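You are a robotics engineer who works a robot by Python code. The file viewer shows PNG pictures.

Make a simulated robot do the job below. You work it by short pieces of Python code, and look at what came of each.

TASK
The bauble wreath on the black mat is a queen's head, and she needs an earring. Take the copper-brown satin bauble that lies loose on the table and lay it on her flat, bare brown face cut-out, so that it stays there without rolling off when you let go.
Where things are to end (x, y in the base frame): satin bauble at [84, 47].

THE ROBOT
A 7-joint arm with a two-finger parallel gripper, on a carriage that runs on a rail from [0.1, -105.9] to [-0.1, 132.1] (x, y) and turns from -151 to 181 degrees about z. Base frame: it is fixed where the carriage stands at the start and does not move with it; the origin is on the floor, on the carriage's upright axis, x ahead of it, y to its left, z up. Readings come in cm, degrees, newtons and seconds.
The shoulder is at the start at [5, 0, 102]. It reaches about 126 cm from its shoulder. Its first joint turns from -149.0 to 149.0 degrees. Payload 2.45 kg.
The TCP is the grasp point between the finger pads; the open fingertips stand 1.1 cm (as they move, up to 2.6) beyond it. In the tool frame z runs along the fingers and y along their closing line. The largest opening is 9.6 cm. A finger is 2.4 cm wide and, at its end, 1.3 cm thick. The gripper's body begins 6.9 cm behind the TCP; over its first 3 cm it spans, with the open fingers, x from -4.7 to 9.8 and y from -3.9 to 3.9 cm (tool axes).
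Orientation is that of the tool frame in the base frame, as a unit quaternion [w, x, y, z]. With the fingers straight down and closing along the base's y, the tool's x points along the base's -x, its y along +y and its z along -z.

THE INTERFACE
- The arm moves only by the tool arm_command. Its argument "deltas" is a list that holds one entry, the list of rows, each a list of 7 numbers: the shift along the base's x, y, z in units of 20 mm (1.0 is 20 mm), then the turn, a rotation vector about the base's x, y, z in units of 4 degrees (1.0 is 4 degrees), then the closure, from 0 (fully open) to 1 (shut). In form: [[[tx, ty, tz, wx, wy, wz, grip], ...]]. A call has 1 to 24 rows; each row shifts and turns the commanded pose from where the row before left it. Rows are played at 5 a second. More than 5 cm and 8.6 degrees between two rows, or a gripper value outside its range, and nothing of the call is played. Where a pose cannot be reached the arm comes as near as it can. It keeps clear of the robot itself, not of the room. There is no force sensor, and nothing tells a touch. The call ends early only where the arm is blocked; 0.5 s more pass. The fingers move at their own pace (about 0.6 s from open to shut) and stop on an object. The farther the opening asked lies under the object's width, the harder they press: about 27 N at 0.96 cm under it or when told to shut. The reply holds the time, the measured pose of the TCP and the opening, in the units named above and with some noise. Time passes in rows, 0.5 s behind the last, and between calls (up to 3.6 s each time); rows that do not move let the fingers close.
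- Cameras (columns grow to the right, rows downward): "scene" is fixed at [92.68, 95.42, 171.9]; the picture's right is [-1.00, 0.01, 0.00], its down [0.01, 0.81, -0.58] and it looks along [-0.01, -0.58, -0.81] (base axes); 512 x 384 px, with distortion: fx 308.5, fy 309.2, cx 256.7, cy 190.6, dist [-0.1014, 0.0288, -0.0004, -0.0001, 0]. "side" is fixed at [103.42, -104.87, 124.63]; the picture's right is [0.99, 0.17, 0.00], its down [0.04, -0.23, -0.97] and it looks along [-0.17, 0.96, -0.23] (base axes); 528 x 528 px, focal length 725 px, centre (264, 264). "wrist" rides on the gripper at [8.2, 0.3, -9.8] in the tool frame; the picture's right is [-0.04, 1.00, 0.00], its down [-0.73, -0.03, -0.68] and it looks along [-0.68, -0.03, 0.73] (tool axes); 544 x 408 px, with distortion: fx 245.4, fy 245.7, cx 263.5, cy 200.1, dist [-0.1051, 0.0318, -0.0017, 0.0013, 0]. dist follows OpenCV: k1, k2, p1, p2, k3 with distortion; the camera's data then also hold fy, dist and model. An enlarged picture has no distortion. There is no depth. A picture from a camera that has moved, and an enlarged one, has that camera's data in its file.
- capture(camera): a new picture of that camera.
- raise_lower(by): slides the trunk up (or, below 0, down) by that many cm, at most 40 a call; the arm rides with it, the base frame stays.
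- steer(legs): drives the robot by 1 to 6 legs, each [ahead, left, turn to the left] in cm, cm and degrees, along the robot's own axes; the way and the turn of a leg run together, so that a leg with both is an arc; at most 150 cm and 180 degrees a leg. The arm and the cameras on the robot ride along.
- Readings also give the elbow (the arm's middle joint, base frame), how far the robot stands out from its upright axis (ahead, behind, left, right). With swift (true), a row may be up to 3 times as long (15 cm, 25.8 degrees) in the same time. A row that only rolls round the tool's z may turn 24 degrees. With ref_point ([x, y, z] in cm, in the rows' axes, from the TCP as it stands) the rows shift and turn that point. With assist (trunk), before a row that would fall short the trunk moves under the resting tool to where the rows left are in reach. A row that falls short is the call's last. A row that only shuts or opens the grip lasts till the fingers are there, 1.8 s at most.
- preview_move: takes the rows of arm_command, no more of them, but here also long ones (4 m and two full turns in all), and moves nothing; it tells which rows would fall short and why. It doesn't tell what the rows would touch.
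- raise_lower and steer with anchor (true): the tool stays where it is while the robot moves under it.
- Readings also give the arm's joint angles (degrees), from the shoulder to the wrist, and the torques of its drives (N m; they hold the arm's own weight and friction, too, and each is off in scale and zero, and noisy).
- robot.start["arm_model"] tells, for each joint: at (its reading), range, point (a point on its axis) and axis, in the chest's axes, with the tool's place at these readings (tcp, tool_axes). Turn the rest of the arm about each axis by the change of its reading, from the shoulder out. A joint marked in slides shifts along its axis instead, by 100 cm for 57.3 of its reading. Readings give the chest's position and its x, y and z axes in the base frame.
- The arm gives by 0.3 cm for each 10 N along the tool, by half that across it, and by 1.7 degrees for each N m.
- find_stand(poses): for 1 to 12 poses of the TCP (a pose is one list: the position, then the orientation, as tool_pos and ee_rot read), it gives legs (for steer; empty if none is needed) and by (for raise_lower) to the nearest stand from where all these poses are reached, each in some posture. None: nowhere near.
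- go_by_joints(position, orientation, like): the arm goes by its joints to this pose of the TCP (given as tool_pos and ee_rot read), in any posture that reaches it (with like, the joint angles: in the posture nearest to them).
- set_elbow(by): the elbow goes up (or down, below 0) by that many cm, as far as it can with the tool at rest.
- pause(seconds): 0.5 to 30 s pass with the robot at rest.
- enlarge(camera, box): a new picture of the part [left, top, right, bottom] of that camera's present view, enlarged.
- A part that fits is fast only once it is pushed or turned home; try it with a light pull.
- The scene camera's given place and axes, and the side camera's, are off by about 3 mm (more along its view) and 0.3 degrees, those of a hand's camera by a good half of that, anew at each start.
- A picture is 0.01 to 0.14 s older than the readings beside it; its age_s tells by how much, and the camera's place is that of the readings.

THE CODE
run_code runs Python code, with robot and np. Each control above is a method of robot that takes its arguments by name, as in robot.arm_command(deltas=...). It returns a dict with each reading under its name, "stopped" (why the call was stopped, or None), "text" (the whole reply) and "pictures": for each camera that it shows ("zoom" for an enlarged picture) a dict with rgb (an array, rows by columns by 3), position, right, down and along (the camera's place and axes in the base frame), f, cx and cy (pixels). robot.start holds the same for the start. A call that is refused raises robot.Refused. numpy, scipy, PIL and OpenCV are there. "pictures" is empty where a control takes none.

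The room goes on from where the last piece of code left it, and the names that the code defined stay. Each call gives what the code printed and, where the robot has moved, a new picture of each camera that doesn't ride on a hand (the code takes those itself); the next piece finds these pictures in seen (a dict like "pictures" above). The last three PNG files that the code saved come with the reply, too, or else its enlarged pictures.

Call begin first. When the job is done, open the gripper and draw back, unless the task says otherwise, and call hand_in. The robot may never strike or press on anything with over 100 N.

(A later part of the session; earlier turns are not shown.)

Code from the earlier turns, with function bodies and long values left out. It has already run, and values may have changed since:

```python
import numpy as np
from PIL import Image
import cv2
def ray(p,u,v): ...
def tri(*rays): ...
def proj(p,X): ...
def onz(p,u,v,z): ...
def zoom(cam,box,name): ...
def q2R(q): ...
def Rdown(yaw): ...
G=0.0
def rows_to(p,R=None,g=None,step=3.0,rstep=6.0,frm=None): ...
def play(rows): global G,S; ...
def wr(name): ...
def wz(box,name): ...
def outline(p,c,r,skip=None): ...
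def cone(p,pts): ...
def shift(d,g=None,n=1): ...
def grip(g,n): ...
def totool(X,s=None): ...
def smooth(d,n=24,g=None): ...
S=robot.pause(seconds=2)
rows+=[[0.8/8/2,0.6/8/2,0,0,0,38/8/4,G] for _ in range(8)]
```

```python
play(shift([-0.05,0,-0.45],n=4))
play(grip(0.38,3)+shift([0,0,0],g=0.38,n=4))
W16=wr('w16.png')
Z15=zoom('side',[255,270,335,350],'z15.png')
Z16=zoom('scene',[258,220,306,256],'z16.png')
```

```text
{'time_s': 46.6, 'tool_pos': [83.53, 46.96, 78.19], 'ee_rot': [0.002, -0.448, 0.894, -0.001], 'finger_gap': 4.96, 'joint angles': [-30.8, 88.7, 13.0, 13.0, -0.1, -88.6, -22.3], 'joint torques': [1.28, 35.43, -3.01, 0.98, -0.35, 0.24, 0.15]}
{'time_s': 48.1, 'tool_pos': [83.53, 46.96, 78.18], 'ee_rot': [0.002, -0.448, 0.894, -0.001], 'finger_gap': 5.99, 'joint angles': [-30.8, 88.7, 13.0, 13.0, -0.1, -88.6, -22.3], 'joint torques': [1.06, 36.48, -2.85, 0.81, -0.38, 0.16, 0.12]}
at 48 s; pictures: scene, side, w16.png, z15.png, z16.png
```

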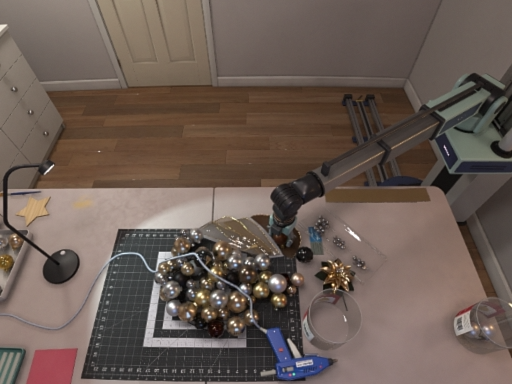

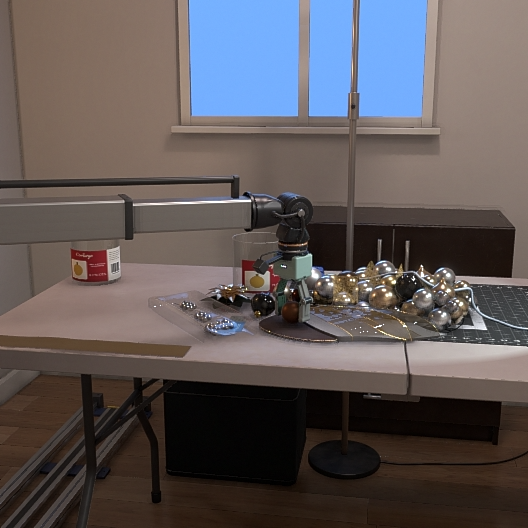

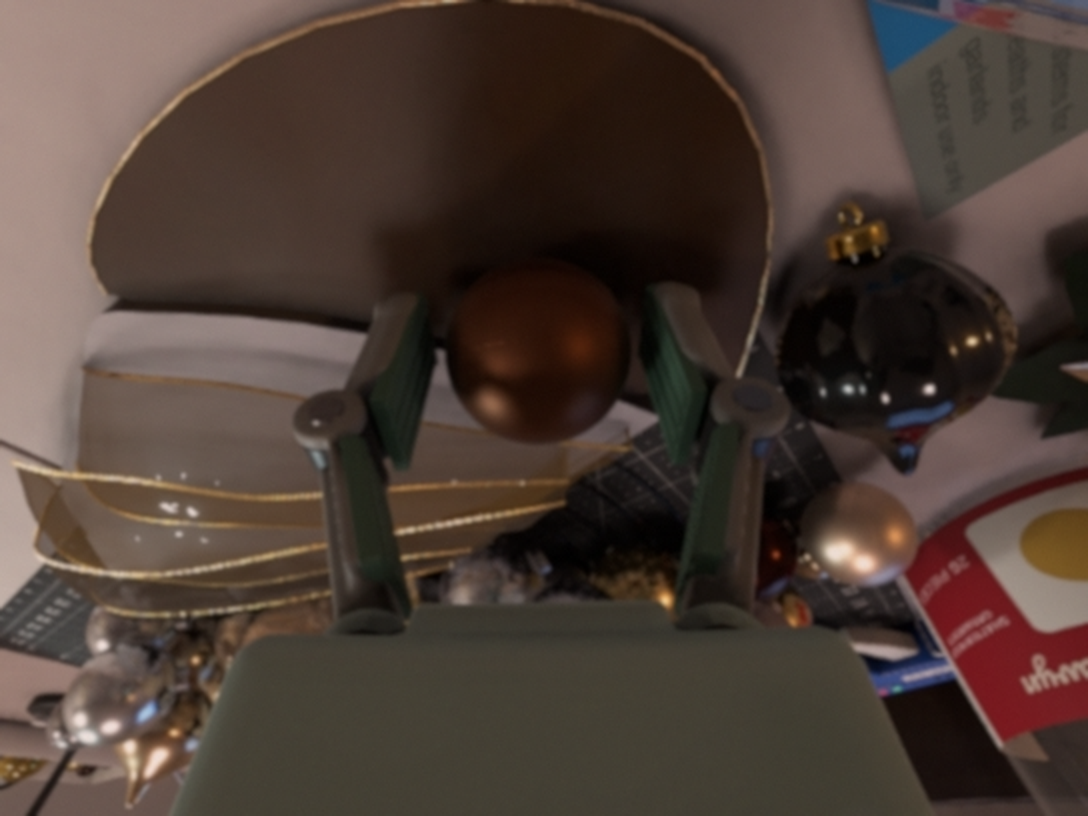

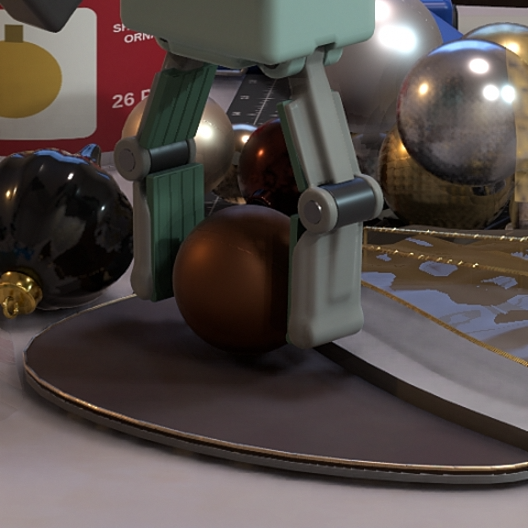

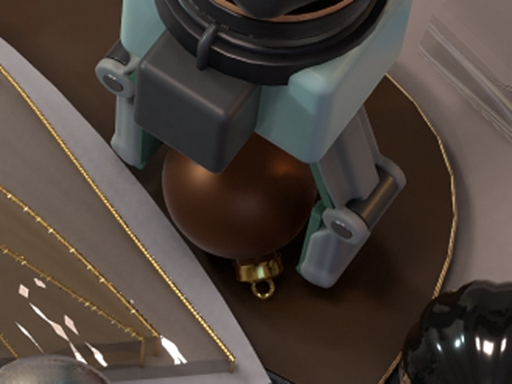

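```python
play(grip(0.3,2))
play(smooth([0,0,14],n=16))
play(rows_to([80,22,104],Rdown(20),g=0.0,step=2.0))
Za=zoom('scene',[258,220,306,256],'za.png')
S=robot.pause(seconds=10)
Zs=zoom('side',[262,285,322,345],'zs.png')
Zb=zoom('scene',[258,220,306,256],'zb.png')
print('diff',np.abs(cv2.GaussianBlur(Za['rgb'],(0,0),2).astype(float)-cv2.GaussianBlur(Zb['rgb'],(0,0),2)).max())
a=robot.start['pictures']['scene']['rgb'];b=robot.capture(camera='scene')['pictures']['scene']['rgb']
Image.fromarray(np.vstack([a[170:],b[170:]])).resize((1024,856),Image.LANCZOS).save('cmp.png')
```

```text
{'time_s': 48.9, 'tool_pos': [83.53, 46.96, 78.18], 'ee_rot': [0.002, -0.448, 0.894, -0.001], 'finger_gap': 6.67, 'joint angles': [-30.8, 88.7, 13.0, 13.0, -0.1, -88.6, -22.3], 'joint torques': [1.27, 36.49, -3.07, 0.96, -0.38, 0.24, 0.18]}
{'time_s': 52.5, 'tool_pos': [83.73, 46.77, 92.27], 'ee_rot': [0.001, -0.448, 0.894, -0.001], 'finger_gap': 6.67, 'joint angles': [-30.8, 97.4, 13.3, 13.3, -0.1, -97.3, -22.3], 'joint torques': [0.85, 37.03, 1.47, 6.64, -0.33, 0.04, 0.16]}
{'time_s': 55.9, 'tool_pos': [79.73, 21.96, 104.02], 'ee_rot': [0.001, -0.172, 0.985, -0.002], 'finger_gap': 9.6, 'joint angles': [-16.4, 106.9, 10.2, 10.2, -0.1, -106.8, -3.4], 'joint torques': [0.98, 31.18, 6.64, 13.1, -0.54, 0.14, 0.17]}
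diff 2.0
at 66 s; pictures: scene, side, zs.png, zb.png, cmp.png
```

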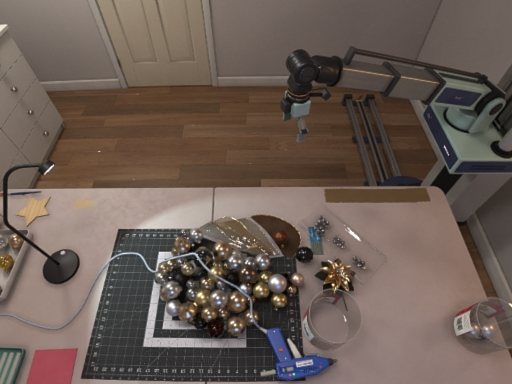

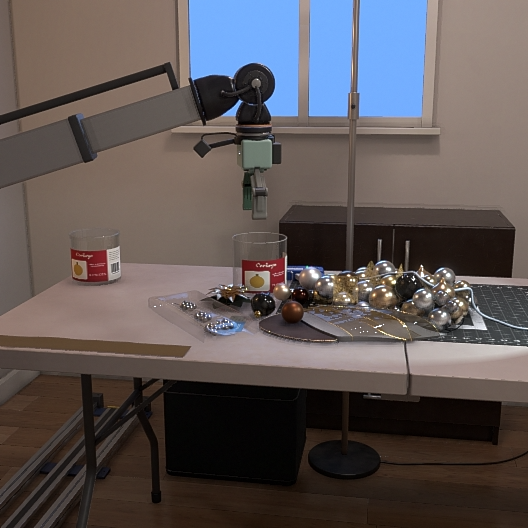

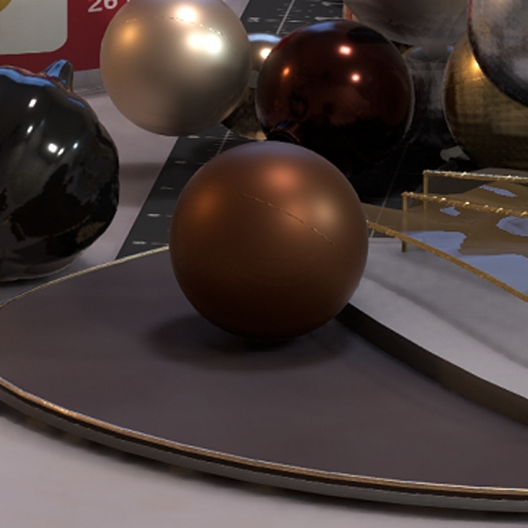

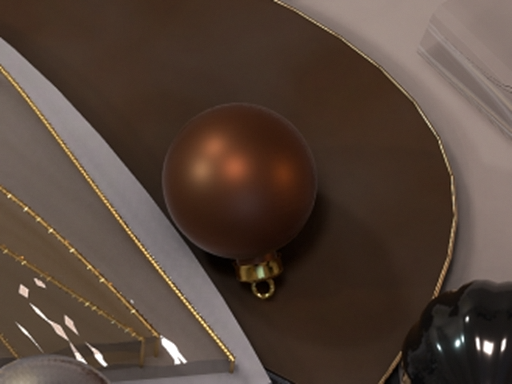

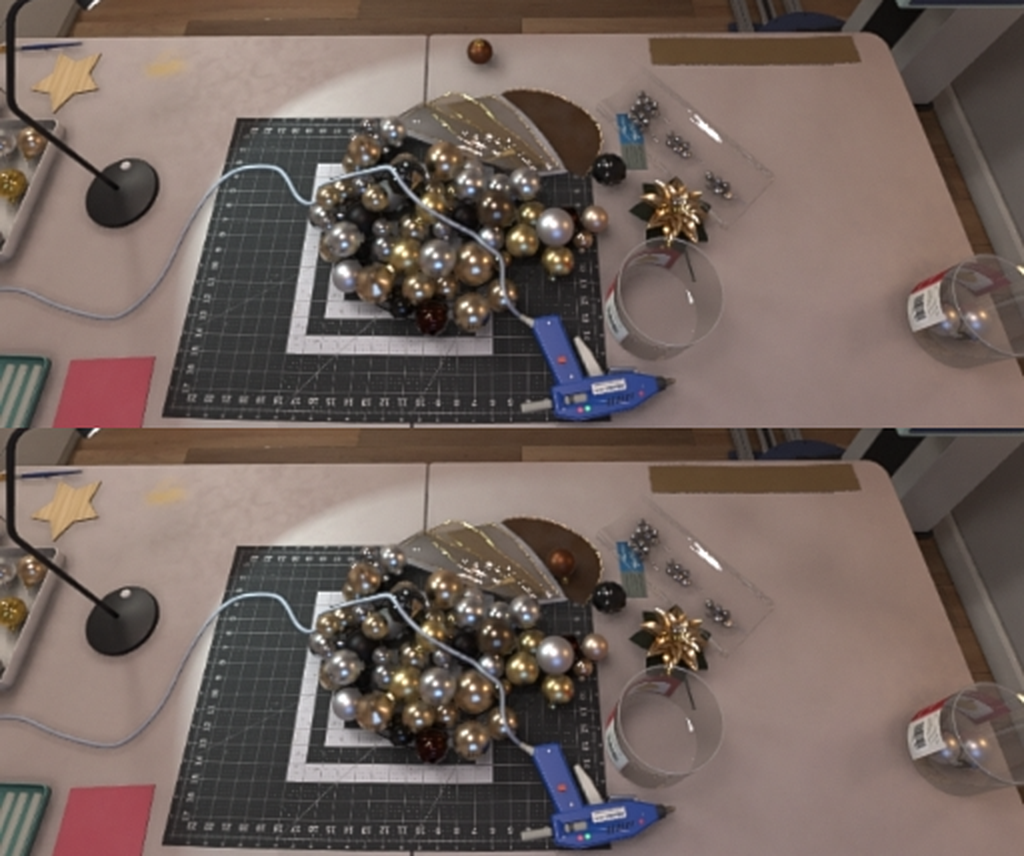

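```python
print(tri(ray(Zb,239.5,180.5),ray(Zs,269,241)))
```

```text
(array([83.76672309, 47.47197047, 77.54563294]), [np.float64(0.14548989248148855), np.float64(0.14548989248154506)])
at 66 s; pictures: none, as the robot has not moved
```

Request:
hand_in()

```text
Handed in.
```

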